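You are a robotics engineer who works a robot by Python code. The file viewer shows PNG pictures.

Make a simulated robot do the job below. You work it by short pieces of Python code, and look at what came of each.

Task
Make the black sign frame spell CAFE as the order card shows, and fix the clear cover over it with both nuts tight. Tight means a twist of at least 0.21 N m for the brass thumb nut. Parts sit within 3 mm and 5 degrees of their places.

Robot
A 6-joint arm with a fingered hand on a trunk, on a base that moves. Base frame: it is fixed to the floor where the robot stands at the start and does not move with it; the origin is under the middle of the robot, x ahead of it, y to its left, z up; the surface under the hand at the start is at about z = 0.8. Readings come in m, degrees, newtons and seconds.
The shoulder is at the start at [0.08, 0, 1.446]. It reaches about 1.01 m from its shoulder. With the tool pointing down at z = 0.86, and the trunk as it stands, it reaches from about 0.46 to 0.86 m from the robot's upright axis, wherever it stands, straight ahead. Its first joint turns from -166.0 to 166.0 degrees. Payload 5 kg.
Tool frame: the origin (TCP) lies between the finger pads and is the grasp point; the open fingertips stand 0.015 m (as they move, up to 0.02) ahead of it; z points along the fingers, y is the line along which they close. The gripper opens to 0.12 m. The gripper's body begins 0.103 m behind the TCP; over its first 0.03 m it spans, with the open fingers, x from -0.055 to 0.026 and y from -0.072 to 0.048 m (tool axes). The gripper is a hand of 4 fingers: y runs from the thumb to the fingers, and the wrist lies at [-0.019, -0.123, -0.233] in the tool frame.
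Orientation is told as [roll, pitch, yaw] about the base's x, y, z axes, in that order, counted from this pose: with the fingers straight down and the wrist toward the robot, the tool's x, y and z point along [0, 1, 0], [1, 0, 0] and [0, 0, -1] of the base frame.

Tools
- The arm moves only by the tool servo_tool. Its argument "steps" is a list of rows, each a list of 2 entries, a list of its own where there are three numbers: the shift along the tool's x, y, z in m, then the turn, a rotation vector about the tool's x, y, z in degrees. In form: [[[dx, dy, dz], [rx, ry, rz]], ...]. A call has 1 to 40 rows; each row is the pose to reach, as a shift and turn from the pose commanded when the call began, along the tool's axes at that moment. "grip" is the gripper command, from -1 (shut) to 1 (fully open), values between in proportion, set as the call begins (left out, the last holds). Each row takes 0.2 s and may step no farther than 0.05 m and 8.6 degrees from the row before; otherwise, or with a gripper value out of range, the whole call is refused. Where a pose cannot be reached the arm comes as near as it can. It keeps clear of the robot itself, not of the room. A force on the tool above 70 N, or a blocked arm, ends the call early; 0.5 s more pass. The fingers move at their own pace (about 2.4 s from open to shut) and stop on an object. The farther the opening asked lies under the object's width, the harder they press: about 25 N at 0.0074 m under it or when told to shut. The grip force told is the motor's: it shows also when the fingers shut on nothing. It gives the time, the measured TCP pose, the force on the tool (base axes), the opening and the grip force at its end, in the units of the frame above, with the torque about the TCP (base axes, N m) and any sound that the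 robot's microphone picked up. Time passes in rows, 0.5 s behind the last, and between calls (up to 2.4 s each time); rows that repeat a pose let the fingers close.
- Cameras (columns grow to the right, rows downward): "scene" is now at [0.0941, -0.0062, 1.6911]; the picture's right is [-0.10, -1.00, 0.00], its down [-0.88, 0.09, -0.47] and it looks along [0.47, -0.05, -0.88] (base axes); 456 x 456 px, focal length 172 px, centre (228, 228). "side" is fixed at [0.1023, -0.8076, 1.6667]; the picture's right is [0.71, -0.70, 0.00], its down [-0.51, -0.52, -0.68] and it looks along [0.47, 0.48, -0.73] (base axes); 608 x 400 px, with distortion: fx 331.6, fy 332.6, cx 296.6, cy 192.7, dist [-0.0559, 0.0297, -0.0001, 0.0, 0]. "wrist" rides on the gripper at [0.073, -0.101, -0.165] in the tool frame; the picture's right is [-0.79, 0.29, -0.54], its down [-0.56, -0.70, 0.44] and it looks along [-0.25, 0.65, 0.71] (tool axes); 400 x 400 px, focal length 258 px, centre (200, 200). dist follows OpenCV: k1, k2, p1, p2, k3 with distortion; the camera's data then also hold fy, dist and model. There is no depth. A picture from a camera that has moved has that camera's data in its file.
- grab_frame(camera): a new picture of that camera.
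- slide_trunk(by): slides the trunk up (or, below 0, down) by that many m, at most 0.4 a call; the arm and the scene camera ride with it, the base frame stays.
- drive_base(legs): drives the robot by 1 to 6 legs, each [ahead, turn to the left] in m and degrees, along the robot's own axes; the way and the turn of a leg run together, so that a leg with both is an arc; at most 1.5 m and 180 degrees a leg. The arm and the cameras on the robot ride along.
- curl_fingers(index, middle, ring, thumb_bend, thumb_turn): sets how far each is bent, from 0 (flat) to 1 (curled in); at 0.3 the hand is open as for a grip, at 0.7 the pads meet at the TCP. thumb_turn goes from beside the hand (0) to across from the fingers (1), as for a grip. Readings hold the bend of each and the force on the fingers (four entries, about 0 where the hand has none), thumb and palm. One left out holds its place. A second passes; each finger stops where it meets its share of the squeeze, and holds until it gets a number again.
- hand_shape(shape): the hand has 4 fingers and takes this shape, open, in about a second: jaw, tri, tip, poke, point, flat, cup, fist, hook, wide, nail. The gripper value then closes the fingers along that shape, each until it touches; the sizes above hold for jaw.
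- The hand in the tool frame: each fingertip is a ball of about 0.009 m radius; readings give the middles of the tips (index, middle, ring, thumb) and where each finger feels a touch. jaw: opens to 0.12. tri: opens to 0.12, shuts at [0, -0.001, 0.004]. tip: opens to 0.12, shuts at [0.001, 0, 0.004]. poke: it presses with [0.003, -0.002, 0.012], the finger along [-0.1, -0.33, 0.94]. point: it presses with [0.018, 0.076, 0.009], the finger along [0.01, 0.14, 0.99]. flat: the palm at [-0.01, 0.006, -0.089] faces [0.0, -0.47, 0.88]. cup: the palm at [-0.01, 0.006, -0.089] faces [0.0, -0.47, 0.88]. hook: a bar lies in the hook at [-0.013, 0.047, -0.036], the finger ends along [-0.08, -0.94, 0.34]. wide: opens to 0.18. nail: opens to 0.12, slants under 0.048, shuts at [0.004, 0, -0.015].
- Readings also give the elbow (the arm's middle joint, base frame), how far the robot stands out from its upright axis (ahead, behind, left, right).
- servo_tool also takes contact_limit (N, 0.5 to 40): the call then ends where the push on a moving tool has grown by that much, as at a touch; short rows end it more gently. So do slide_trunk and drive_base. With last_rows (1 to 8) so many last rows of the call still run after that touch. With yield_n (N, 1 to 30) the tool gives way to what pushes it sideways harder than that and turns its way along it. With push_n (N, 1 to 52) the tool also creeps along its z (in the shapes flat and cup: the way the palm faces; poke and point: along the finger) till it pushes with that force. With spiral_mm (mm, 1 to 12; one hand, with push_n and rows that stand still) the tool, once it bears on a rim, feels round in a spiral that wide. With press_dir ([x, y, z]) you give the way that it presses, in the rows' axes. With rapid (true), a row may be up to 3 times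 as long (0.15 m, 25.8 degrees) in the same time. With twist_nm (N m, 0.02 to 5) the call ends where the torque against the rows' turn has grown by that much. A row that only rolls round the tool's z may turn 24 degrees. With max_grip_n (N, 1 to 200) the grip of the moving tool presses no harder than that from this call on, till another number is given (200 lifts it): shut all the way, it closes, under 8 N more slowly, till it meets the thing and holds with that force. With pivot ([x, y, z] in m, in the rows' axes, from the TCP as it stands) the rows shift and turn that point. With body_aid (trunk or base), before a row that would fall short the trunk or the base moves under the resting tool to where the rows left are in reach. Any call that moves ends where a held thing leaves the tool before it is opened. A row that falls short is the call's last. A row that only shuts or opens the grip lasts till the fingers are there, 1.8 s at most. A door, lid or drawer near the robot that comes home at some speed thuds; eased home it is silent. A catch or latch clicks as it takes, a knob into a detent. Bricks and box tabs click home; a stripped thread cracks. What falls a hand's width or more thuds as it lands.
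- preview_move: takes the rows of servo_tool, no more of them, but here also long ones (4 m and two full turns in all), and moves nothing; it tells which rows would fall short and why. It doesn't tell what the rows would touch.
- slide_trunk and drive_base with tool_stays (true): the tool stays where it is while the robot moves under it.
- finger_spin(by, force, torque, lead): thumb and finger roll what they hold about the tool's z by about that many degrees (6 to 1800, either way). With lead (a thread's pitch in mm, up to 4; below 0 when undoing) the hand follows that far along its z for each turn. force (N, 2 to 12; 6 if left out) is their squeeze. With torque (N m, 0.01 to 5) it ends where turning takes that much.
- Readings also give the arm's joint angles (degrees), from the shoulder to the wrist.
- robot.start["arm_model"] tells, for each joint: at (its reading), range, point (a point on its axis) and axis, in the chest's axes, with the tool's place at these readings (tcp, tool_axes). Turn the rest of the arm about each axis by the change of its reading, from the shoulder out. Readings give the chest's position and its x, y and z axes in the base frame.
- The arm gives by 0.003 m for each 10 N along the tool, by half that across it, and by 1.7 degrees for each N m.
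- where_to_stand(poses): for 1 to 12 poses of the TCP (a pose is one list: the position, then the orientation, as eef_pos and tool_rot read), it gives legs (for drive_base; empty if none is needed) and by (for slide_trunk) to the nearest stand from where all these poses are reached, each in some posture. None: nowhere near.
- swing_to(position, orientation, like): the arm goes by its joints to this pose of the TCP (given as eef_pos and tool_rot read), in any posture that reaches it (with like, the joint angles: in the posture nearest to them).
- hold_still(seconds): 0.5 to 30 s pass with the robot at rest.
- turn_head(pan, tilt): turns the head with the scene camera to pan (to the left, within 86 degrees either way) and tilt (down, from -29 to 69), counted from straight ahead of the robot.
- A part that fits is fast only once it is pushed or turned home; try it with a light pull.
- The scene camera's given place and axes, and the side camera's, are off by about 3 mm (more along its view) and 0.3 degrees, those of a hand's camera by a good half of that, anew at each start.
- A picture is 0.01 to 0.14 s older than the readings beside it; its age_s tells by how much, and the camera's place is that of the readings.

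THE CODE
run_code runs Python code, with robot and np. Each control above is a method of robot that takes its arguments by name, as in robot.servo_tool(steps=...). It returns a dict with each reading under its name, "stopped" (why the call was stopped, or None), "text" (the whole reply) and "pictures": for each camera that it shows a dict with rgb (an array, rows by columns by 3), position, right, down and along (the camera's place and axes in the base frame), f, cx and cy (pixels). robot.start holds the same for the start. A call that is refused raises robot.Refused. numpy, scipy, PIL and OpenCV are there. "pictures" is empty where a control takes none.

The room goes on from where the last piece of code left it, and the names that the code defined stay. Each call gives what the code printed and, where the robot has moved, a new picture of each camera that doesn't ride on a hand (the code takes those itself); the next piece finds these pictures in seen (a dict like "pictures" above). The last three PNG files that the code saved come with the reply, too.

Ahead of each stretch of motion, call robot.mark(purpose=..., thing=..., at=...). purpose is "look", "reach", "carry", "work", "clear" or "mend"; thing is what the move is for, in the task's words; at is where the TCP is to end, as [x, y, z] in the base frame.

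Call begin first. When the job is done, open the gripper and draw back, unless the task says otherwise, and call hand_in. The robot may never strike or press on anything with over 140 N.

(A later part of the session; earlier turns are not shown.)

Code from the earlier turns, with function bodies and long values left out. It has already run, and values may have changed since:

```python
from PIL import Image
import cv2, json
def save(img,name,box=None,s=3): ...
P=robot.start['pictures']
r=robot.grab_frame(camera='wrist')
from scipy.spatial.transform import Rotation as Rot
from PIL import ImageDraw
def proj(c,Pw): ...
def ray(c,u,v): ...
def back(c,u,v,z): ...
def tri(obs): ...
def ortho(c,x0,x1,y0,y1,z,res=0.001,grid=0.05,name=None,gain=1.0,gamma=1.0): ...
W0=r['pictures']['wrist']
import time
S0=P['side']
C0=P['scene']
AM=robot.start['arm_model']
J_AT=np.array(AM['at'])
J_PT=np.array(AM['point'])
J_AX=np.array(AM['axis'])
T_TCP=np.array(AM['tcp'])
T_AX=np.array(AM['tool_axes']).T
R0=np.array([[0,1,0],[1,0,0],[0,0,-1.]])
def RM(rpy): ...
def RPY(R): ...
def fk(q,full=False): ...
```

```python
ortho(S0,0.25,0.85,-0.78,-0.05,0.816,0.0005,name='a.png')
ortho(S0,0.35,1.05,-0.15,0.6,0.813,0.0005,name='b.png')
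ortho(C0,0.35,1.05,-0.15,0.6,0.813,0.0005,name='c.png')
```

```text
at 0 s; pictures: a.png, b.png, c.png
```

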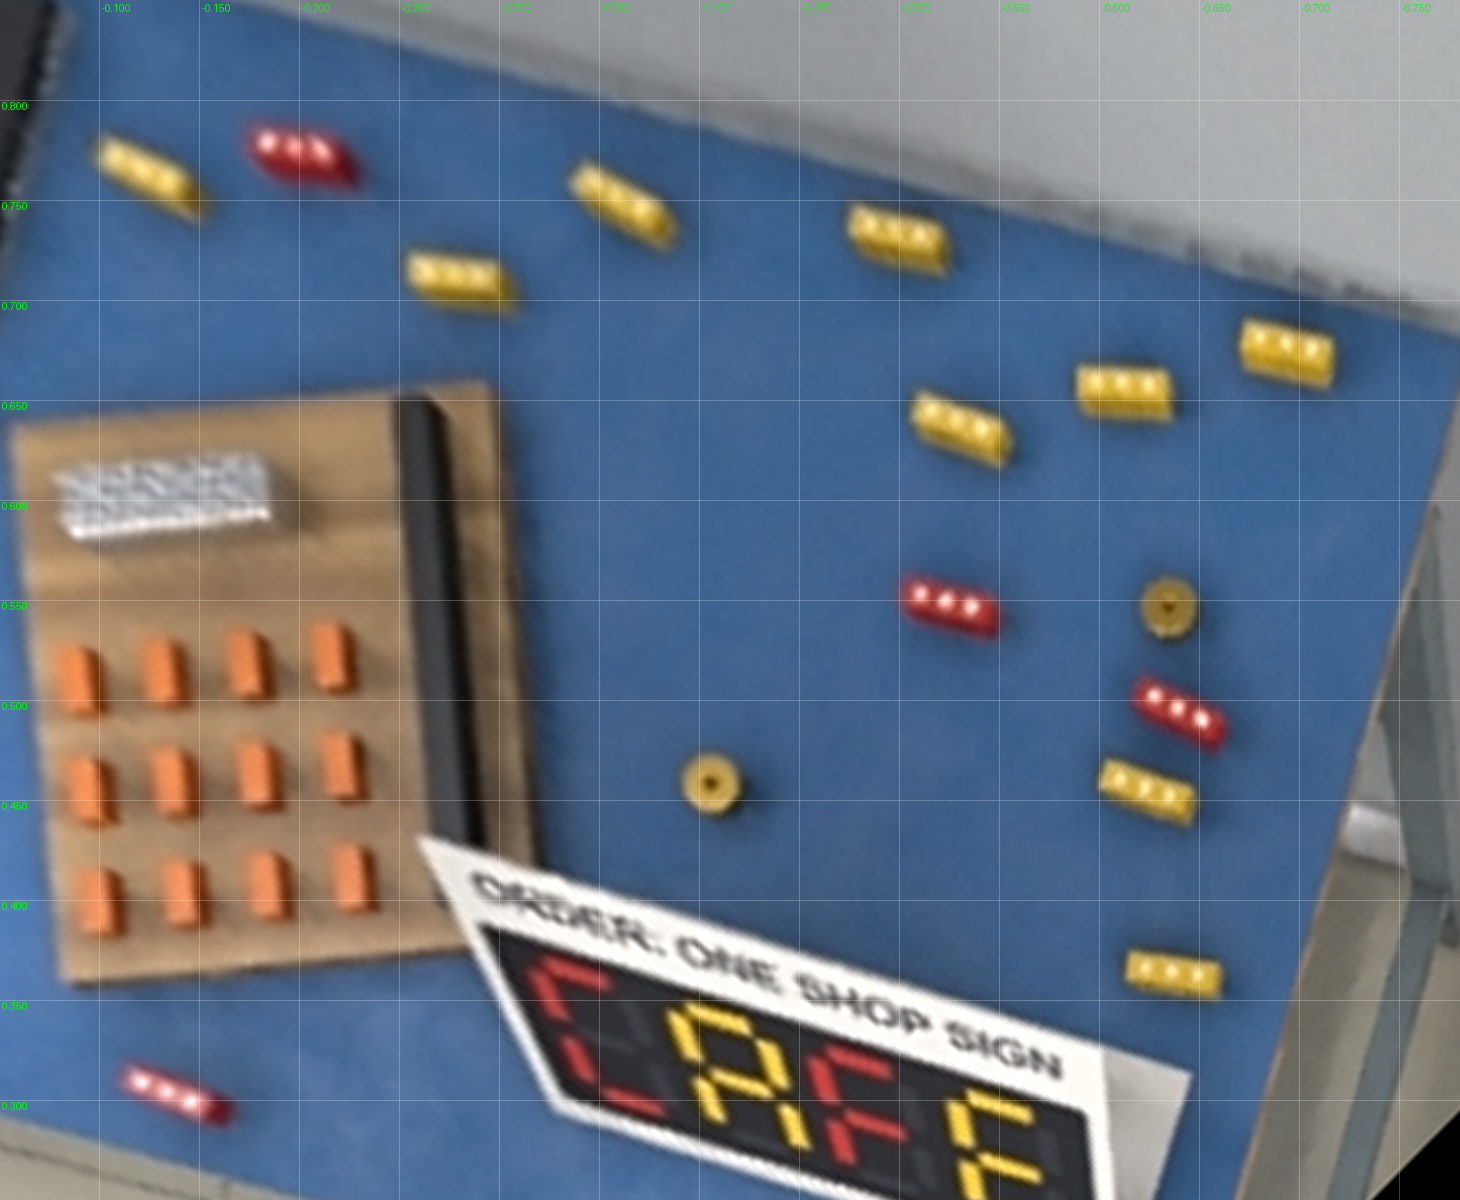

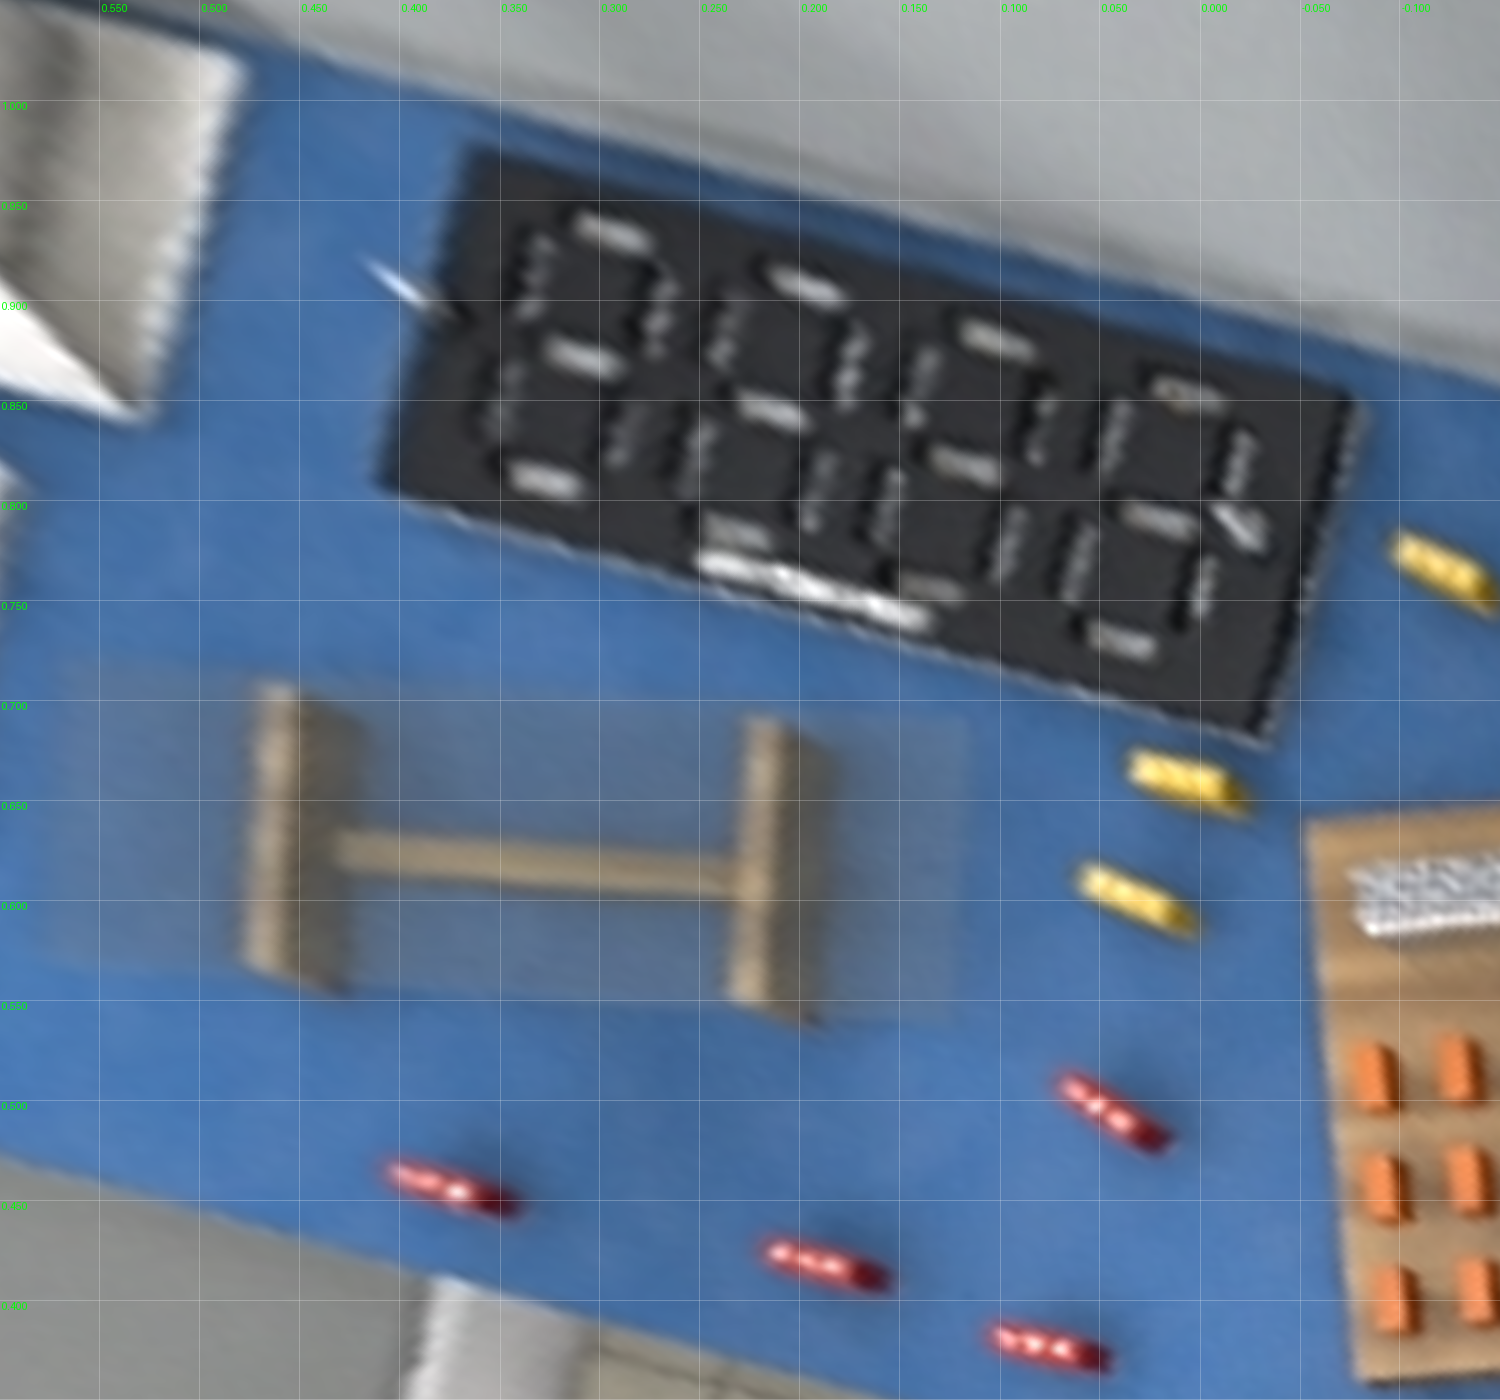

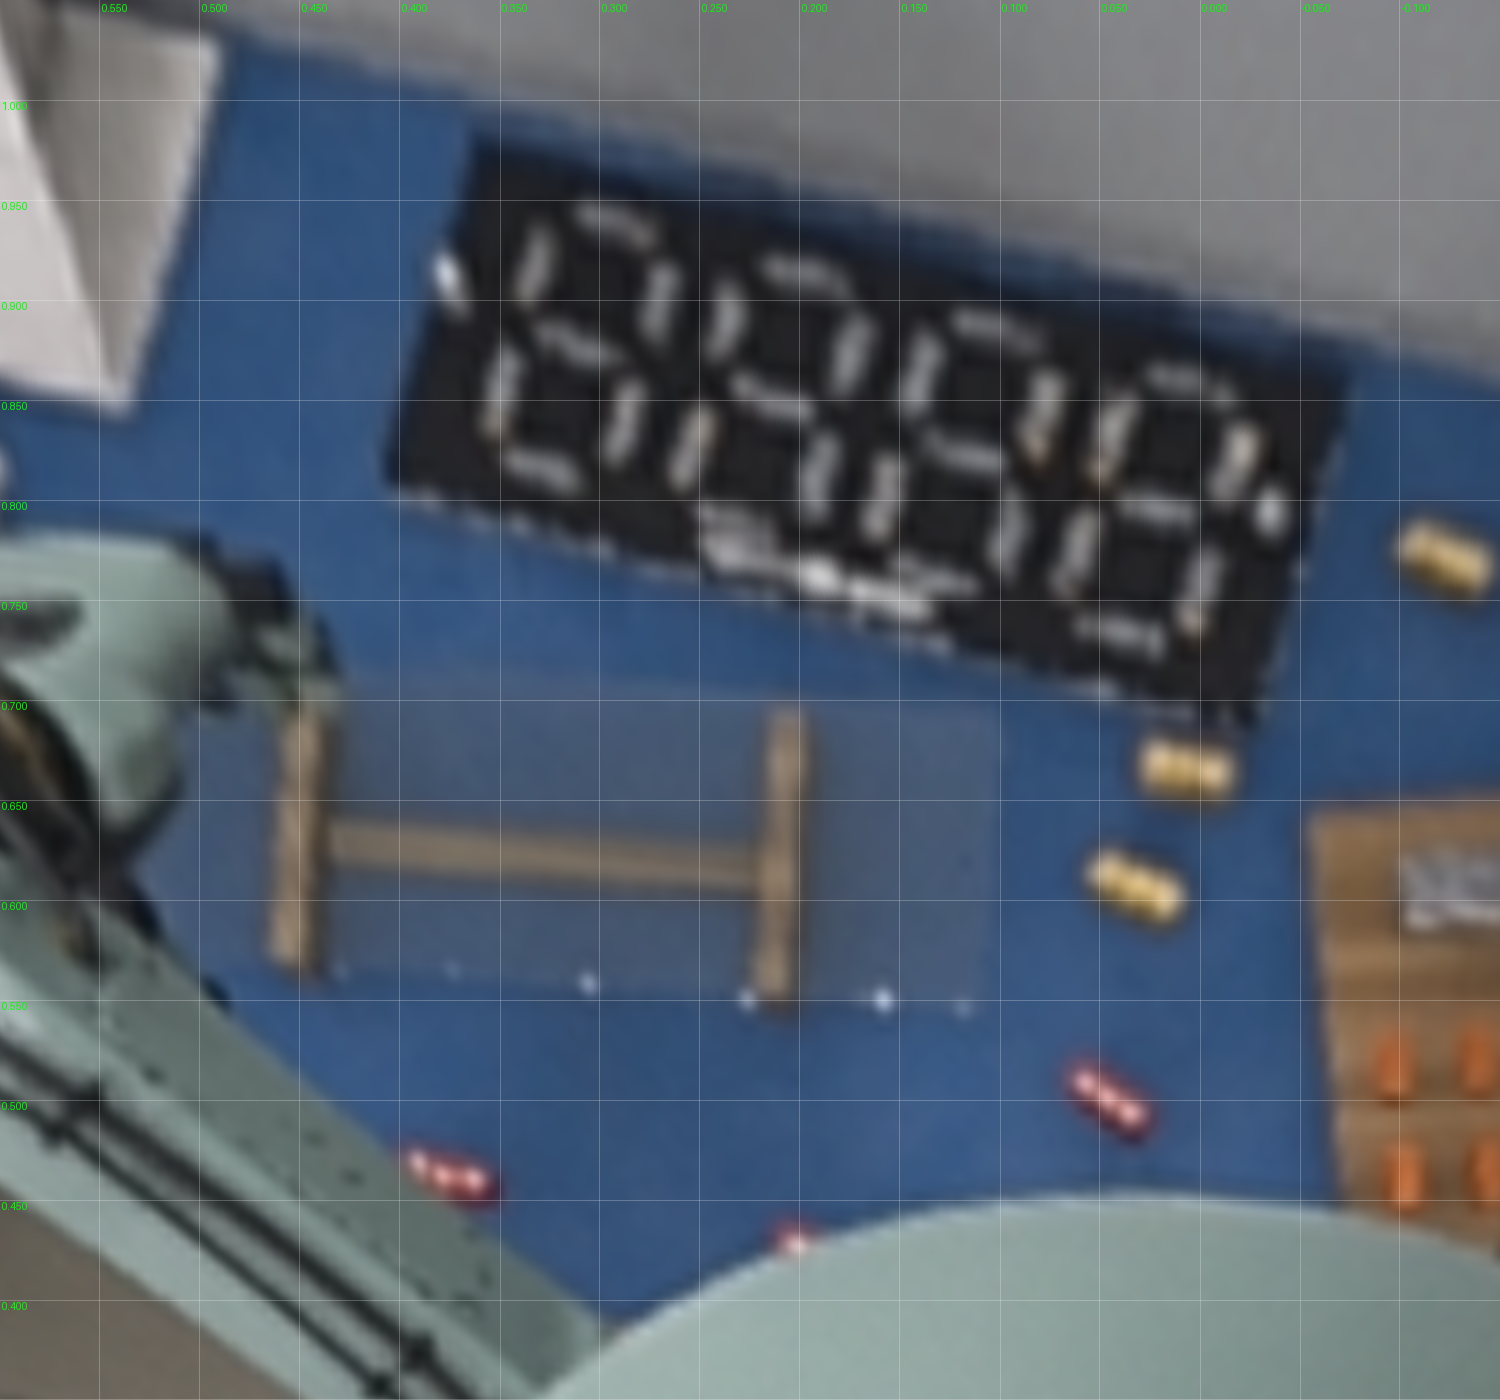

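```python
save(C0,'a.png',(316,180,456,320),8)
save(S0,'b.png',(340,250,480,400),8)
ortho(C0,-1,2,-2.5,2,0.0,0.004,grid=0.2,name='c.png')
```

```text
at 0 s; pictures: a.png, b.png, c.png
```

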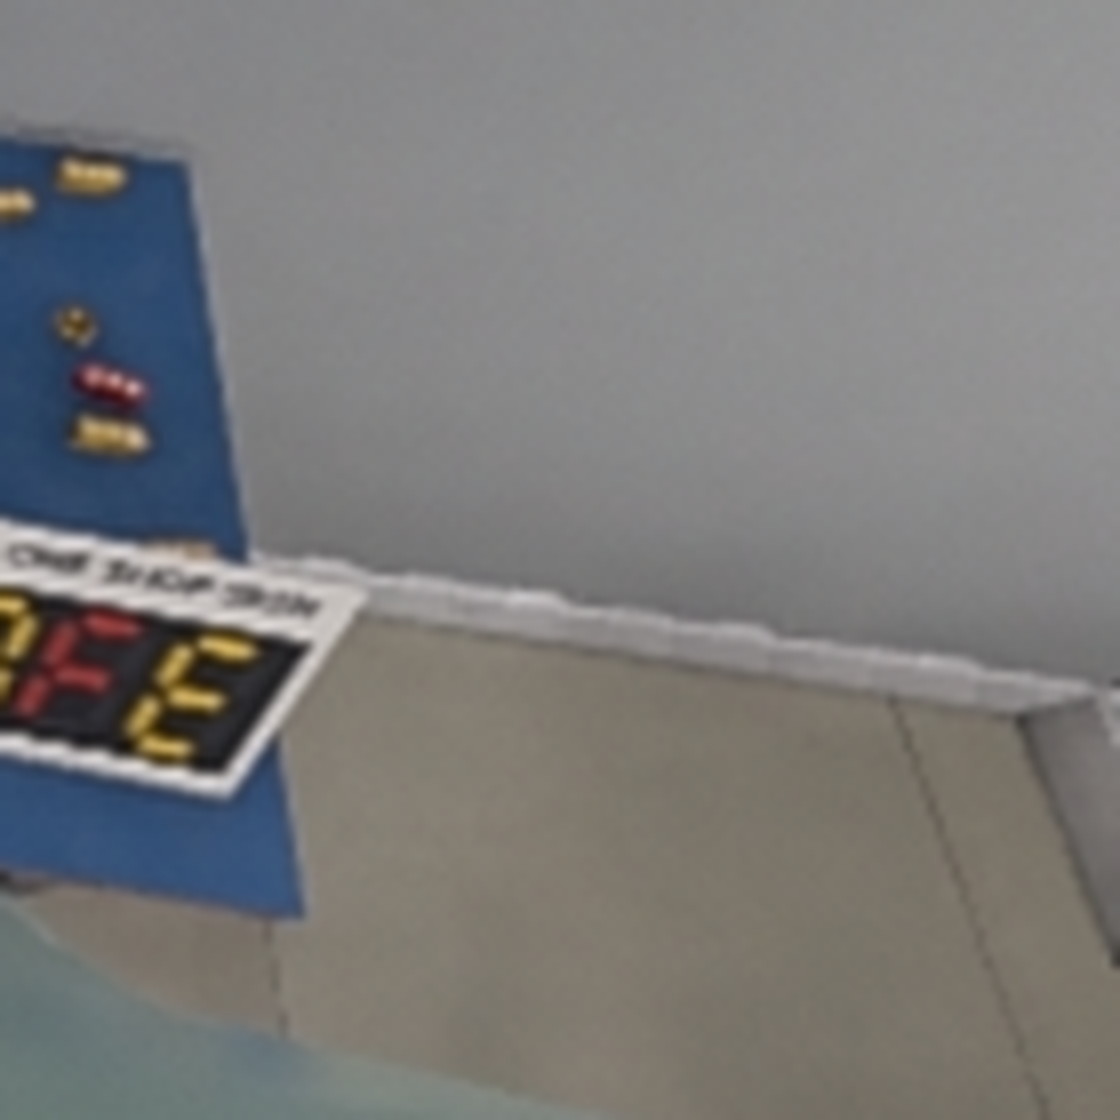

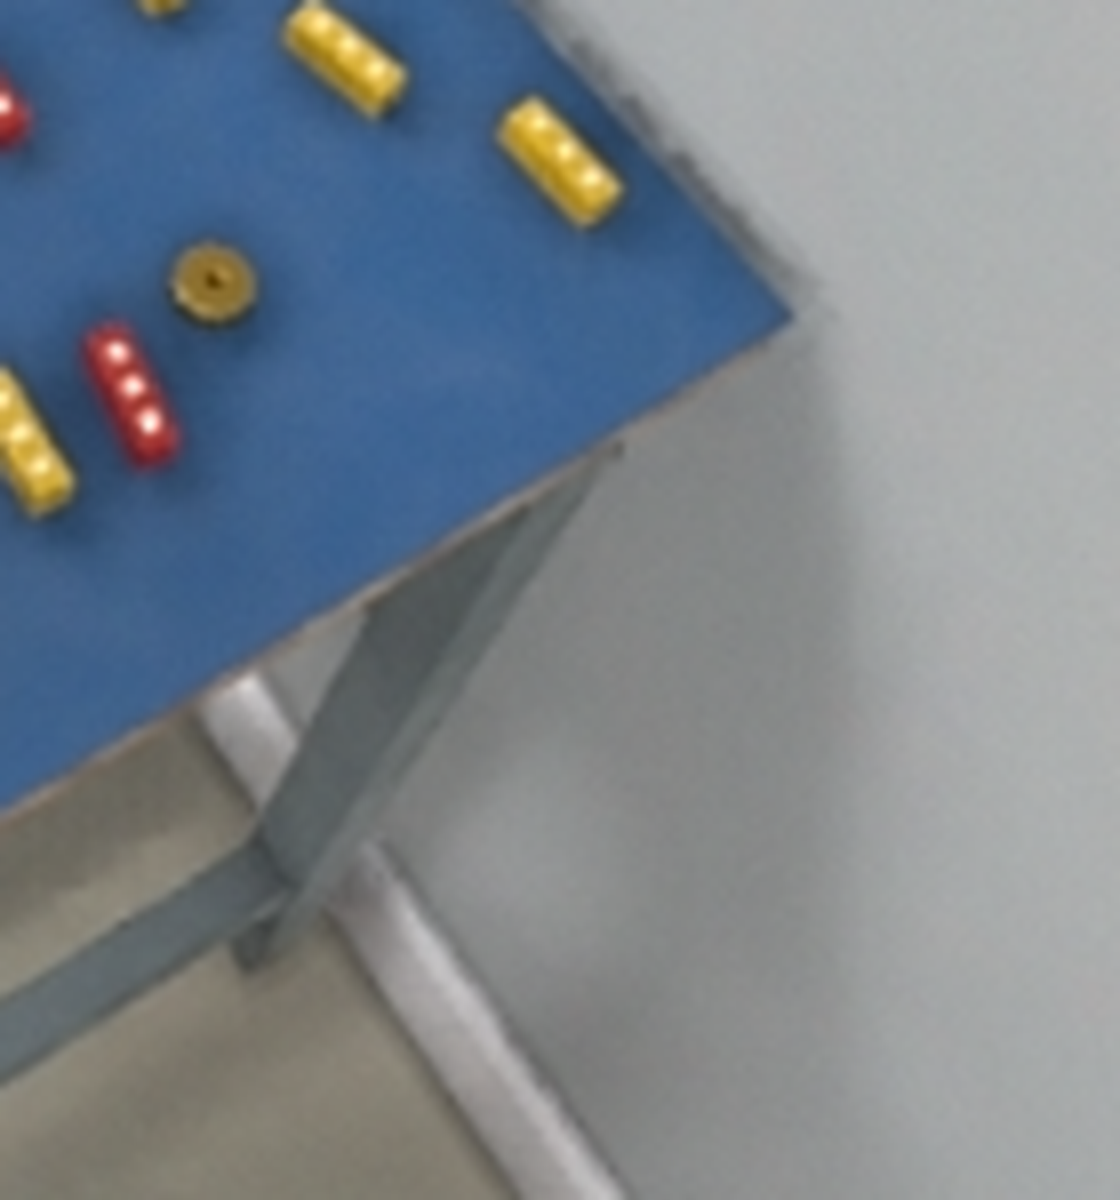

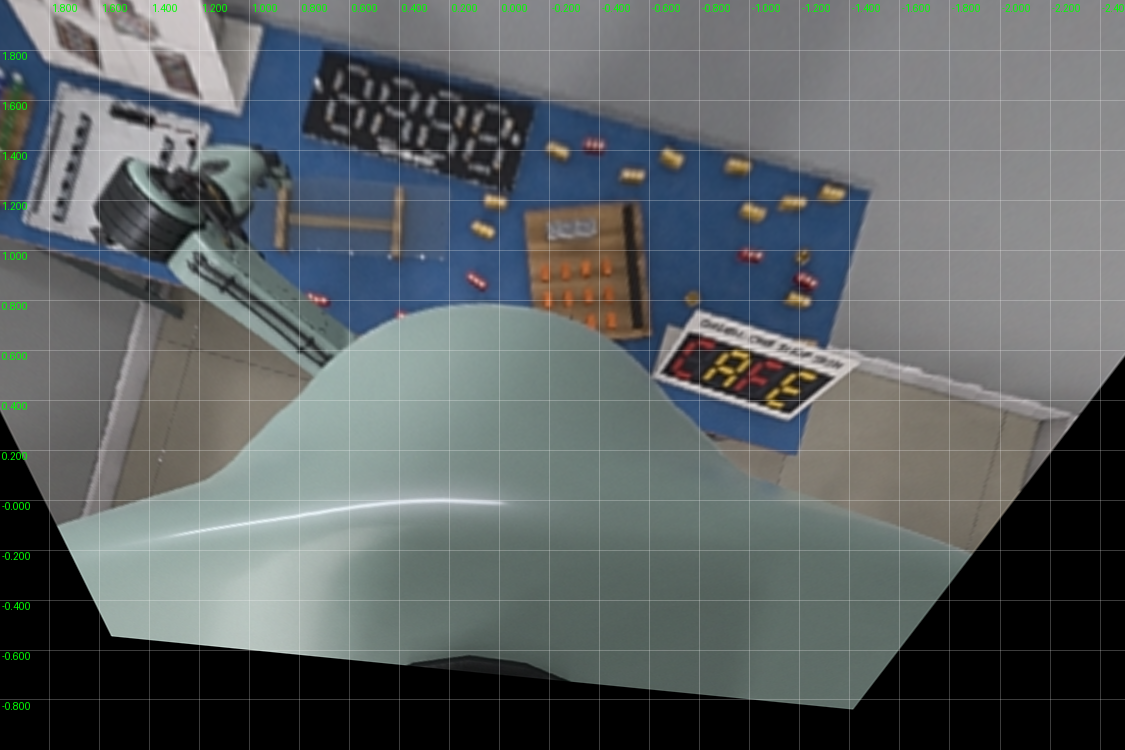

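```python
a=back(S0,340+790/8,250+316/8,0.80); b=back(S0,205+530/12,80+10/12,0.80)
print(a,b,np.degrees(np.arctan2(a[0]-b[0],b[1]-a[1])))
TH=np.radians(-14.8)
ev=np.array([np.cos(TH),np.sin(TH),0]);eu=np.array([-np.sin(TH),np.cos(TH),0])
def vu(p): return np.array([p[0]*ev[0]+p[1]*ev[1],p[0]*eu[0]+p[1]*eu[1]])
print('table far',vu(a),vu(b))
for p in [back(C0,316+360/8,180+615/8,0),back(C0,316+1015/8,180+718/8,0),back(S0,340+190/8,250+715/8,0),back(S0,340+510/8,250+1195/8,0)]: print('skirt',vu(p))
print('near edge',vu(back(C0,316+303/8,180+916/8,0.8)),vu(back(W0,0,690/2.5,0.8)),vu(back(W0,325/2.5,1000/2.5,0.8)))
print('frame',vu([0.8085,0.4128]),vu([0.978,0.3626]),vu([0.856,-0.077]),vu([0.685,-0.026]))
# card top corners
print(tri([(S0,215+277/8,225+45/8),(C0,1180/4,120+485/4)]),tri([(S0,215+698/8,225+862/8),(C0,316+368/8,180+595/8)]))
print(back(S0,215+100/8,225+372/8,0.8),back(S0,215+440/8,225+1180/8,0.8),back(S0,215+775/8,225+995/8,0.8))
print('big card top',tri([(S0,110+436/3.5,106/3.5),(C0,480/4,120+101/4)]))
print('black bar',tri([(S0,110+655/3.5,678/3.5),(C0,1050/4,120+362/4)]))
```

```text
[ 0.6893 -0.7842  0.8   ] [1.0396 0.501  0.8   ] -15.245705654212632
table far [ 0.8668 -0.5821] [0.8771 0.7499]
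skirt [ 0.8662 -1.2368]
skirt [ 0.8569 -2.0089]
skirt [ 0.8696 -0.4286]
skirt [ 0.8652 -0.725 ]
near edge [ 0.2954 -0.5708] [0.3044 0.5927] [0.3018 0.3618]
frame [0.6762 0.6056] [0.8529 0.6004] [0.8473 0.1442] [0.6689 0.1498]
(array([ 0.3805, -0.3484,  0.9551]), [0.8984562625784354, 0.5047381480357482]) (array([ 0.291 , -0.6333,  0.9511]), [0.44854960399344973, 0.20948164722372062])
[ 0.2983 -0.3185  0.8   ] [ 0.2076 -0.6092  0.8   ] [ 0.3177 -0.6425  0.8   ]
big card top (array([0.9894, 0.5   , 1.072 ]), [0.2864060842103264, 0.2589619937280943])
black bar (array([ 0.6385, -0.2659,  0.839 ]), [0.8213574374750553, 0.4718230572203975])
at 0 s; pictures: none, as the robot has not moved
```

```python
TH=np.radians(-15.25);THd=-15.25
ev=np.array([np.cos(TH),np.sin(TH),0]);eu=np.array([-np.sin(TH),np.cos(TH),0]);ez=np.array([0,0,1.])
def W(v,u,z): return v*ev+u*eu+z*ez
tz,Rz_,pz,_=fk(np.zeros(7),True)
w_tool=Rz_.T@(pz[5]-tz); print(w_tool)
L1v=np.array([0.0387,-0.4072]);L2v=np.array([-0.0387,-0.3399]);L1=np.hypot(*L1v);L2=np.hypot(*L2v)
o1=np.arctan2(L1v[0],-L1v[1]);o2=np.arctan2(L2v[0],-L2v[1])
def Rz(a): return Rot.from_euler('z',a,degrees=True).as_matrix()
def Ry(a): return Rot.from_euler('y',a,degrees=True).as_matrix()
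def Rx(a): return Rot.from_euler('x',a,degrees=True).as_matrix()
def ik(p,R,base=(0,0,0),cz=1.447):
    B=Rz(base[2]);pc=B.T@(np.array(p)-[base[0],base[1],cz]);Rc=B.T@R
    w=pc+Rc@w_tool-[0.0799,0,0]
    j1=-np.degrees(np.arctan2(w[1],w[0]));rho=np.hypot(w[0],w[1]);d=np.hypot(rho,w[2])
    if d>L1+L2-1e-4: return None
    g=np.arctan2(rho,-w[2]);al=np.arccos((L1**2+d*d-L2**2)/(2*L1*d));be=np.arccos((L2**2+d*d-L1**2)/(2*L2*d))
    j2=np.degrees(g-al-o1);j4=np.degrees(g+be-o2)-j2
    Rf=Rz(-j1)@Ry(-(j2+j4))
    M=Rf.T@Rc@Rz_.T
    a,b,c=Rot.from_matrix(M).as_euler('ZYZ',degrees=True)
    return np.array([j1,j2,0,j4,-a,-b,-c]),rho,d
print(ik(robot.start['eef_pos'],RM(robot.start['tool_rot'])))
SEG={'Y1':(0.764,-0.1225,-25),'R6':(0.776,-0.1975,-10),'Y2':(0.714,-0.2775,-5),'Y3':(0.751,-0.360,-30),'Y4':(0.736,-0.4975,-12),'Y5':(0.678,-0.693,-12),'Y6':(0.6585,-0.611,-3),'Y7':(0.641,-0.529,-20),'R7':(0.5495,-0.523,-13),'R8':(0.496,-0.639,-26),'Y8':(0.456,-0.6225,-18),'Y9':(0.3645,-0.636,-6),'R5':(0.304,-0.133,-20),'Y10':(0.662,0.010,-10),'Y11':(0.602,0.035,-22),'R1':(0.460,0.377,-14),'R2':(0.420,0.197,-14),'R3':(0.498,0.047,-33),'R4':(0.379,0.083,-12)}
NUT={'N1':(0.4585,-0.4055),'N2':(0.5465,-0.634)}
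for k,s in {**SEG,**NUT}.items(): print(k,vu(s))
print('table far',vu(a),vu(b))
for p in [back(C0,316+360/8,180+615/8,0),back(C0,316+1015/8,180+718/8,0),back(S0,340+190/8,250+715/8,0),back(S0,340+510/8,250+1195/8,0)]: print('skirt',vu(p))
print('frame',vu([0.8085,0.4128]),vu([0.978,0.3626]),vu([0.856,-0.077]),vu([0.685,-0.026]))
print('card',vu([0.3805,-0.3484]),vu([0.291,-0.6333]),vu([0.2076,-0.6092]),vu([0.3177,-0.6425]))
# column: draw the upright axis into the side picture
im=Image.fromarray(S0['rgb']).resize((1216,800));D=ImageDraw.Draw(im)
for x,col in [(0,'red'),(-0.1,'yellow'),(-0.2,'cyan')]:
    pts=proj(S0,[[x,0,z] for z in np.linspace(0.2,1.0,9)])*2
    D.line([tuple(p) for p in pts],fill=col)
    for p in pts: D.ellipse([p[0]-2,p[1]-2,p[0]+2,p[1]+2],fill=col)
im.save('a.png')
```

```text
[-0.0195 -0.1229 -0.233 ]
(array([ -51.4126,   17.9299,    0.    ,  115.2459,  -29.2607, -105.8133,   36.4747]), np.float64(0.4365333112011689), np.float64(0.4688888835048568))
Y1 [0.7693 0.0828]
R6 [0.8006 0.0136]
Y2 [ 0.7618 -0.0799]
Y3 [ 0.8192 -0.1498]
Y4 [ 0.8409 -0.2864]
Y5 [ 0.8364 -0.4903]
Y6 [ 0.796  -0.4163]
Y7 [ 0.7576 -0.3418]
R7 [ 0.6677 -0.36  ]
R8 [ 0.6466 -0.486 ]
Y8 [ 0.6037 -0.4806]
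Y9 [ 0.519  -0.5177]
R5 [ 0.3283 -0.0484]
Y10 [0.6361 0.1838]
Y11 [0.5716 0.1921]
R1 [0.3446 0.4847]
R2 [0.3534 0.3005]
R3 [0.4681 0.1763]
R4 [0.3438 0.1798]
N1 [ 0.549  -0.2706]
N2 [ 0.694  -0.4679]
table far [ 0.8713 -0.5753] [0.8712 0.7568]
skirt [ 0.8759 -1.2299]
skirt [ 0.8726 -2.0021]
skirt [ 0.8729 -0.4217]
skirt [ 0.8709 -0.7182]
frame [0.6715 0.6109] [0.8482 0.6071] [0.8461 0.1509] [0.6677 0.1551]
card [ 0.4587 -0.236 ] [ 0.4473 -0.5345] [ 0.3605 -0.5331] [ 0.4755 -0.5363]
at 0 s; pictures: a.png
```

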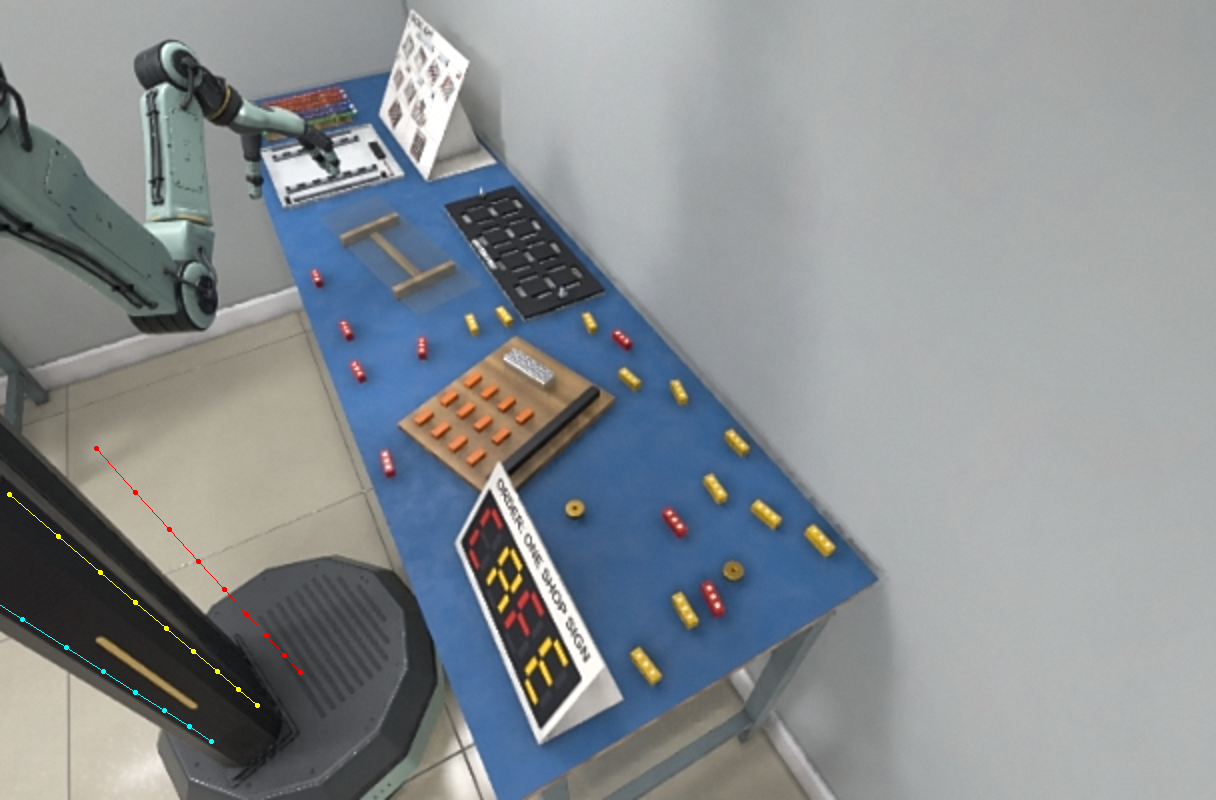

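```python
def reach_ok(p,R):
    r=robot.where_to_stand(poses=[list(map(float,p))+list(map(float,RPY(R)))])
    return r.get('legs'),r.get('by')
t0=time.time()
for az in [0,45,75,100,-75]:
    for rho in [0.08,0.12,0.16,0.2,0.24]:
        R=RM([0,0,0 if abs(az)<80 else 20]);w=np.array([0.08+rho*np.cos(np.radians(az)),rho*np.sin(np.radians(az)),0.813+0.233])
        p=w-R@w_tool
        q=ik(p,R)[0]
        print(az,rho,q.round(0),reach_ok(p,R))
print(time.time()-t0)
```

```text
0 0.08 [ -0. -44.   0. 127.  -0. -46.   0.] ([[0.0, -45.0], [0.1061, 0.0], [0.0, 45.0]], 0.0)
0 0.12 [ -0. -38.   0. 125.  -0. -50.   0.] ([[0.0, 45.0], [0.1061, 0.0], [0.0, -45.0]], 0.0)
0 0.16 [ -0. -32.   0. 122.  -0. -54.   0.] ([[-0.15, 0.0]], 0.0)
0 0.2 [ -0. -26.   0. 119.  -0. -57.  -0.] ([[-0.075, 0.0]], 0.0)
0 0.24 [ -0. -20.   0. 116.  -0. -59.  -0.] ([[-0.075, 0.0]], 0.0)
45 0.08 [-45. -44.   0. 127. -30. -59.  55.] ([[0.075, 0.0]], 0.0)
45 0.12 [-45. -38.   0. 125. -29. -62.  53.] ([[0.0, -90.0], [0.075, 0.0], [0.0, 90.0]], 0.0)
45 0.16 [-45. -32.   0. 122. -28. -66.  51.] ([[0.075, 0.0]], 0.0)
45 0.2 [-45. -26.   0. 119. -27. -68.  50.] ([[0.075, 0.0]], 0.0)
45 0.24 [-45. -20.   0. 116. -27. -70.  49.] ([], -0.1)
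75 0.08 [-75. -44.   0. 127. -37. -75.  82.] ([], 0.0)
75 0.12 [-75. -38.   0. 125. -36. -79.  80.] ([], 0.0)
75 0.16 [-75. -32.   0. 122. -36. -82.  77.] ([], 0.0)
75 0.2 [-75. -26.   0. 119. -36. -84.  76.] ([], 0.0)
75 0.24 [-75. -20.   0. 116. -36. -86.  75.] ([], 0.0)
100 0.08 [-100.  -44.    0.  127.  -37.  -78.   86.] ([], 0.0)
100 0.12 [-100.  -38.    0.  125.  -37.  -82.   84.] ([], 0.0)
100 0.16 [-100.  -32.    0.  122.  -37.  -85.   81.] ([], 0.0)
100 0.2 [-100.  -26.    0.  119.  -36.  -87.   80.] ([], 0.0)
100 0.24 [-100.  -20.    0.  116.  -36.  -89.   79.] ([], 0.0)
-75 0.08 [ 75. -44.   0. 127.  37. -75. -82.] ([], 0.0)
-75 0.12 [ 75. -38.   0. 125.  36. -79. -80.] ([], 0.0)
-75 0.16 [ 75. -32.   0. 122.  36. -82. -77.] ([], 0.0)
-75 0.2 [ 75. -26.   0. 119.  36. -84. -76.] ([], 0.0)
-75 0.24 [ 75. -20.   0. 116.  36. -86. -75.] ([], 0.0)
9.212434768676758
at 0 s; pictures: scene, side
```

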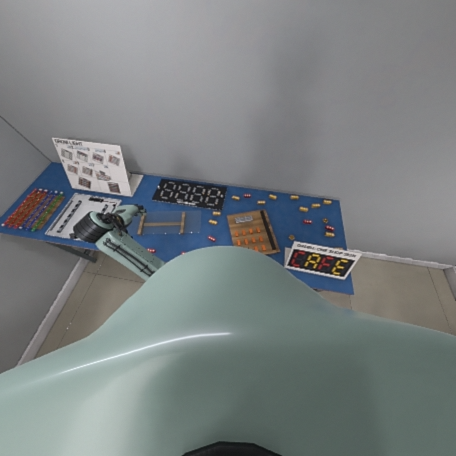

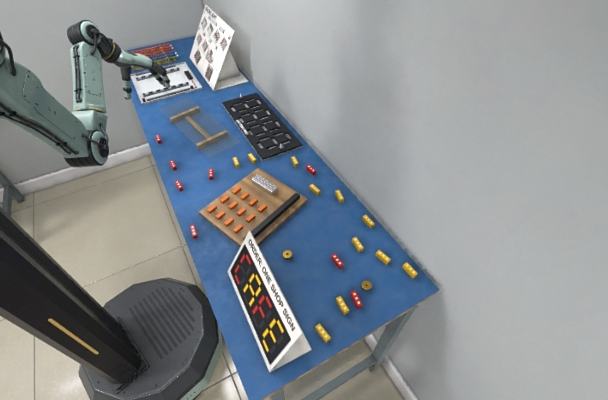

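```python
def orthoT(c,v0,v1,u0,u1,z,res=0.0002,grid=0.01,name=None,gain=1.0,gamma=1.0,marks=None,polys=None):
    H=int(round((v1-v0)/res));Wd=int(round((u1-u0)/res))
    vs=v1-(np.arange(H)+.5)*res; us=u1-(np.arange(Wd)+.5)*res
    V,U=np.meshgrid(vs,us,indexing='ij')
    uv=proj(c,V[...,None]*ev+U[...,None]*eu+z*ez)
    im=cv2.remap(np.asarray(c['rgb']),(uv[...,0]-.5).astype(np.float32),(uv[...,1]-.5).astype(np.float32),cv2.INTER_CUBIC)
    if gain!=1 or gamma!=1: im=(255*np.clip(im/255.*gain,0,1)**gamma).astype(np.uint8)
    I=Image.fromarray(im);D=ImageDraw.Draw(I,'RGBA')
    if grid:
        for x in np.arange(np.ceil(v0/grid)*grid,v1,grid):
            r=(v1-x)/res;D.line([(0,r),(Wd,r)],fill=(255,255,255,45));D.text((2,r),'%.3f'%x,fill=(0,255,0,255))
        for y in np.arange(np.ceil(u0/grid)*grid,u1,grid):
            q=(u1-y)/res;D.line([(q,0),(q,H)],fill=(255,255,255,45));D.text((q+2,2),'%.3f'%y,fill=(0,255,0,255))
    for m in marks or []:
        q=(u1-m[1])/res;r=(v1-m[0])/res;D.line([(q-6,r),(q+6,r)],fill=(0,255,255,255));D.line([(q,r-6),(q,r+6)],fill=(0,255,255,255))
    for pl in polys or []:
        pts=[((u1-m[1])/res,(v1-m[0])/res) for m in pl];D.line(pts+pts[:1],fill=(0,255,0,200))
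    if name: I.save(name)
    return I
orthoT(W0,0.31,0.38,0.44,0.53,0.816,0.0001,name='a.png')
orthoT(W0,0.66,0.86,0.46,0.63,0.8125,0.0002,name='b.png',gamma=0.6)
save(W0,'c.png',(170,345,290,400),10)
```

```text
at 0 s; pictures: a.png, b.png, c.png
```

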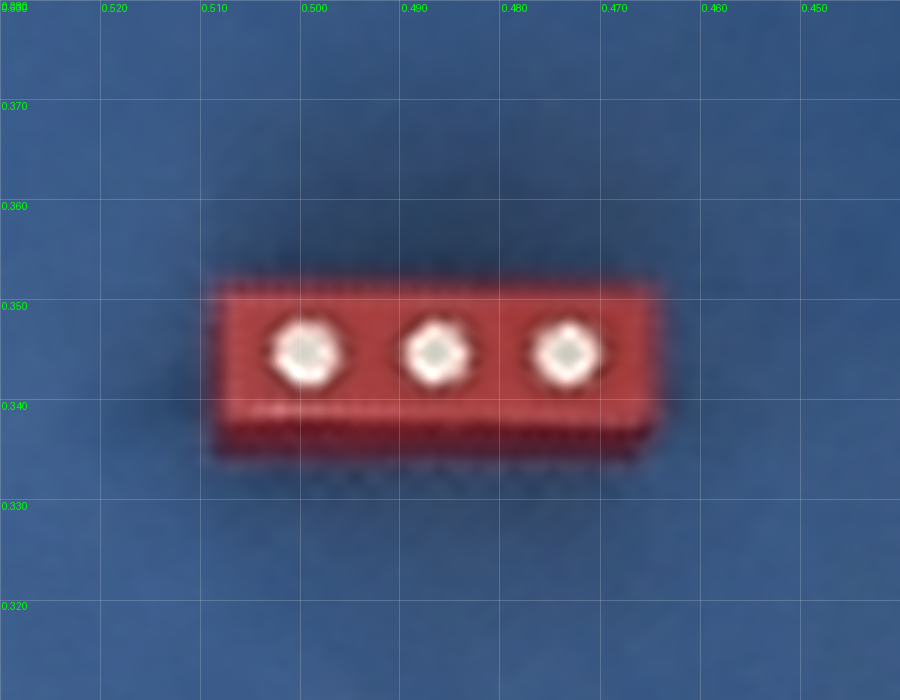

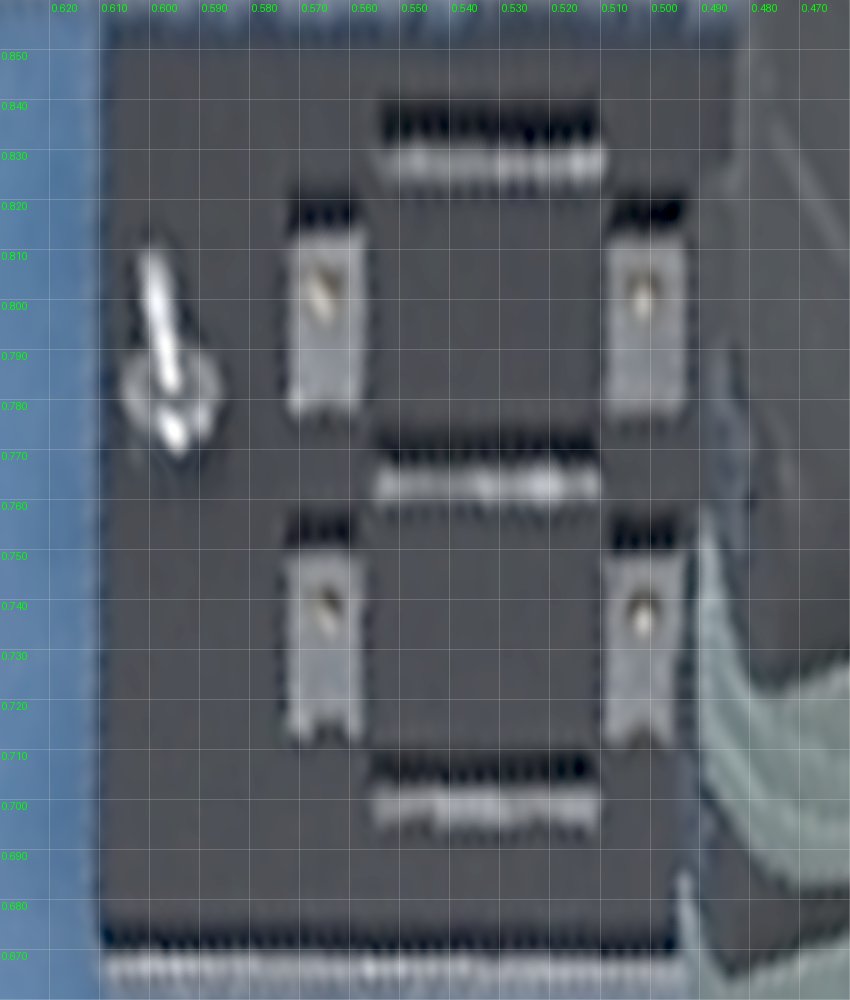

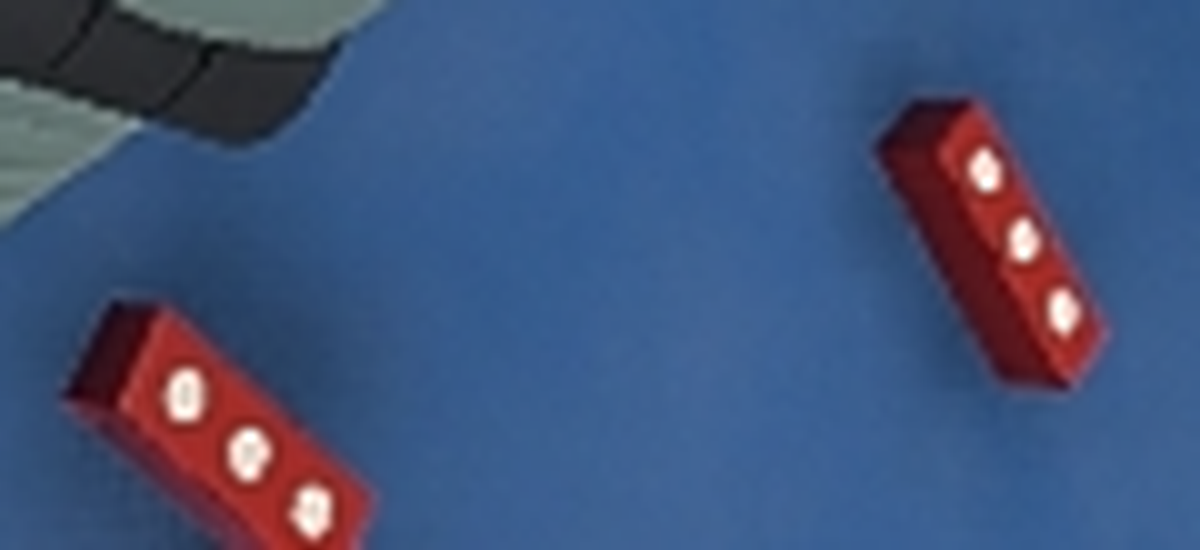

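```python
from scipy.interpolate import BSpline
from scipy.optimize import least_squares, minimize
def RT(yawT,pitch=0,roll=0):
    # tool orientation: yaw counted from the table's v axis; pitch about the hand's own left axis, roll about its forward axis
    return Rz(THd+yawT)@Ry(pitch)@Rx(roll)@R0
def toBase(p,R,base,cz):
    B=Rz(base[2]);return B.T@(p-[base[0],base[1],0])+[0,0,1.447-cz],B.T@R
bp=W(0.25,0.03,0);BASE=(bp[0],bp[1],THd+3);CZ=1.40
tests={}
for k,s in SEG.items():
    if k!='R5': tests[k]=(np.array([s[0],s[1],0.817]),RM([0,0,s[2]]))
for nm,(v,u,y) in {'Ca':(0.83,0.533,0),'Cf':(0.798,0.565,90),'Ce':(0.734,0.565,90),'Cd':(0.70,0.533,0),'Ed':(0.70,0.233,0),'Ee':(0.734,0.265,90),'Ef':(0.798,0.265,90),'studL':(0.766,0.595,40),'studR':(0.764,0.17,0),'N1':(0.549,-0.27,-40),'N2':(0.694,-0.468,-30)}.items(): tests[nm]=(W(v,u,0.825),RT(y))
for k,(p,R) in tests.items():
    out=[]
    for dz in (0,0.08):
        s=ik(p+[0,0,dz],R,BASE,CZ);pb,Rb=toBase(p+[0,0,dz],R,BASE,CZ)
        ok=reach_ok(pb,Rb)
        out.append((None if s is None else (s[0].round(0).tolist(),round(float(s[1]),3)),len(ok[0]),ok[1]))
    print(k,out)
print(back(S0,0,400,0),back(S0,0,200,0))
```

```text
Y1 [(([-6.0, -8.0, 0.0, 114.0, -12.0, -71.0, 19.0], 0.319), 0, 0.0), (([-6.0, -5.0, 0.0, 125.0, -11.0, -85.0, 16.0], 0.319), 0, 0.0)]
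R6 [(([11.0, -3.0, 0.0, 109.0, 9.0, -70.0, -14.0], 0.354), 0, 0.0), (([11.0, 0.0, 0.0, 120.0, 8.0, -84.0, -12.0], 0.354), 0, 0.0)]
Y2 [(([29.0, -4.0, 0.0, 110.0, 22.0, -76.0, -36.0], 0.351), 0, 0.0), (([29.0, -0.0, 0.0, 120.0, 21.0, -89.0, -31.0], 0.351), 0, 0.0)]
Y3 [(([28.0, 4.0, 0.0, 102.0, 7.0, -69.0, -11.0], 0.404), 0, 0.0), (([28.0, 7.0, 0.0, 112.0, 6.0, -82.0, -9.0], 0.404), 0, 0.0)]
Y4 [(([45.0, 21.0, 0.0, 79.0, 26.0, -73.0, -47.0], 0.522), 0, -0.1), (([45.0, 23.0, 0.0, 89.0, 25.0, -84.0, -41.0], 0.522), 0, 0.0)]
Y5 [(None, 3, -0.2), (([58.0, 49.0, 0.0, 43.0, 32.0, -73.0, -63.0], 0.672), 3, -0.1)]
Y6 [(([58.0, 35.0, 0.0, 54.0, 35.0, -76.0, -71.0], 0.607), 3, -0.1), (([58.0, 35.0, 0.0, 68.0, 34.0, -87.0, -64.0], 0.607), 3, 0.0)]
Y7 [(([55.0, 16.0, 0.0, 86.0, 27.0, -76.0, -48.0], 0.491), 0, 0.0), (([55.0, 18.0, 0.0, 96.0, 26.0, -87.0, -42.0], 0.491), 0, 0.0)]
R7 [(([66.0, 13.0, 0.0, 90.0, 33.0, -86.0, -62.0], 0.471), 0, 0.0), (([66.0, 16.0, 0.0, 100.0, 33.0, -97.0, -55.0], 0.471), 0, 0.0)]
R8 [(([73.0, 25.0, 0.0, 71.0, 32.0, -78.0, -60.0], 0.551), 3, 0.0), (([73.0, 27.0, 0.0, 83.0, 31.0, -88.0, -54.0], 0.551), 0, -0.1)]
Y8 [(([77.0, 25.0, 0.0, 72.0, 35.0, -85.0, -71.0], 0.549), 0, -0.1), (([77.0, 26.0, 0.0, 83.0, 35.0, -95.0, -64.0], 0.549), 0, -0.1)]
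Y9 [(([86.0, 33.0, 0.0, 58.0, 37.0, -93.0, -91.0], 0.595), 3, -0.1), (([86.0, 33.0, 0.0, 71.0, 38.0, -103.0, -83.0], 0.595), 3, 0.0)]
Y10 [(([-30.0, -22.0, 0.0, 126.0, -17.0, -70.0, 28.0], 0.221), 3, 0.0), (([-30.0, -19.0, 0.0, 137.0, -16.0, -85.0, 24.0], 0.221), 1, 0.0)]
Y11 [(([-49.0, -27.0, 0.0, 128.0, -31.0, -82.0, 58.0], 0.193), 1, 0.0), (([-49.0, -24.0, 0.0, 140.0, -31.0, -95.0, 50.0], 0.193), 3, 0.0)]
R1 [(([-101.0, 9.0, 0.0, 95.0, -38.0, -109.0, 91.0], 0.442), 0, 0.0), (([-101.0, 12.0, 0.0, 105.0, -42.0, -119.0, 82.0], 0.442), 0, 0.1)]
R2 [(([-109.0, -16.0, 0.0, 121.0, -38.0, -115.0, 97.0], 0.263), 0, 0.0), (([-109.0, -13.0, 0.0, 132.0, -44.0, -126.0, 86.0], 0.263), 0, 0.1)]
R3 [(([-82.0, -32.0, 0.0, 131.0, -37.0, -105.0, 94.0], 0.162), 0, 0.0), (([-82.0, -29.0, 0.0, 143.0, -41.0, -116.0, 84.0], 0.162), 0, 0.1)]
R4 [(([-129.0, -32.0, 0.0, 131.0, -33.0, -120.0, 117.0], 0.161), 1, 0.0), (([-129.0, -29.0, 0.0, 143.0, -39.0, -132.0, 106.0], 0.161), 1, 0.0)]
Ca [(([-49.0, 36.0, 0.0, 55.0, -30.0, -69.0, 57.0], 0.61), 3, -0.1), (([-49.0, 36.0, 0.0, 68.0, -29.0, -80.0, 51.0], 0.61), 3, 0.0)]
Cf [(([-37.0, 42.0, 0.0, 44.0, 31.0, -64.0, -59.0], 0.636), 3, -0.1), (([-37.0, 41.0, 0.0, 60.0, 28.0, -76.0, -51.0], 0.636), 3, 0.0)]
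Ce [(([-41.0, 32.0, 0.0, 62.0, 28.0, -69.0, -50.0], 0.588), 3, 0.0), (([-41.0, 33.0, 0.0, 74.0, 26.0, -80.0, -44.0], 0.588), 1, 0.0)]
Cd [(([-60.0, 23.0, 0.0, 76.0, -33.0, -82.0, 62.0], 0.539), 0, -0.1), (([-60.0, 25.0, 0.0, 86.0, -32.0, -92.0, 56.0], 0.539), 0, 0.0)]
Ed [(([-33.0, -10.0, 0.0, 117.0, -21.0, -77.0, 35.0], 0.305), 0, 0.0), (([-33.0, -6.0, 0.0, 128.0, -21.0, -91.0, 30.0], 0.305), 0, 0.0)]
Ee [(([-11.0, 9.0, 0.0, 97.0, 36.0, -94.0, -69.0], 0.437), 0, 0.0), (([-11.0, 12.0, 0.0, 107.0, 37.0, -105.0, -62.0], 0.437), 0, 0.0)]
Ef [(([-9.0, 17.0, 0.0, 85.0, 36.0, -92.0, -73.0], 0.499), 0, 0.0), (([-9.0, 20.0, 0.0, 95.0, 37.0, -103.0, -65.0], 0.499), 0, 0.0)]
studL [(([-50.0, 31.0, 0.0, 63.0, -9.0, -58.0, 15.0], 0.586), 3, 0.0), (([-50.0, 32.0, 0.0, 75.0, -8.0, -71.0, 13.0], 0.586), 1, 0.0)]
studR [(([-17.0, -6.0, 0.0, 114.0, -13.0, -73.0, 20.0], 0.332), 0, 0.0), (([-17.0, -2.0, 0.0, 124.0, -12.0, -87.0, 17.0], 0.332), 0, 0.0)]
N1 [(([68.0, -15.0, 0.0, 122.0, 15.0, -73.0, -25.0], 0.265), 0, 0.0), (([68.0, -12.0, 0.0, 133.0, 15.0, -87.0, -21.0], 0.265), 0, 0.0)]
N2 [(([65.0, 21.0, 0.0, 80.0, 20.0, -69.0, -33.0], 0.521), 0, -0.1), (([65.0, 23.0, 0.0, 91.0, 19.0, -81.0, -29.0], 0.521), 0, 0.0)]
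[-0.6222  0.3207  0.    ] [-0.325   1.6702  0.    ]
at 0 s; pictures: scene, side
```

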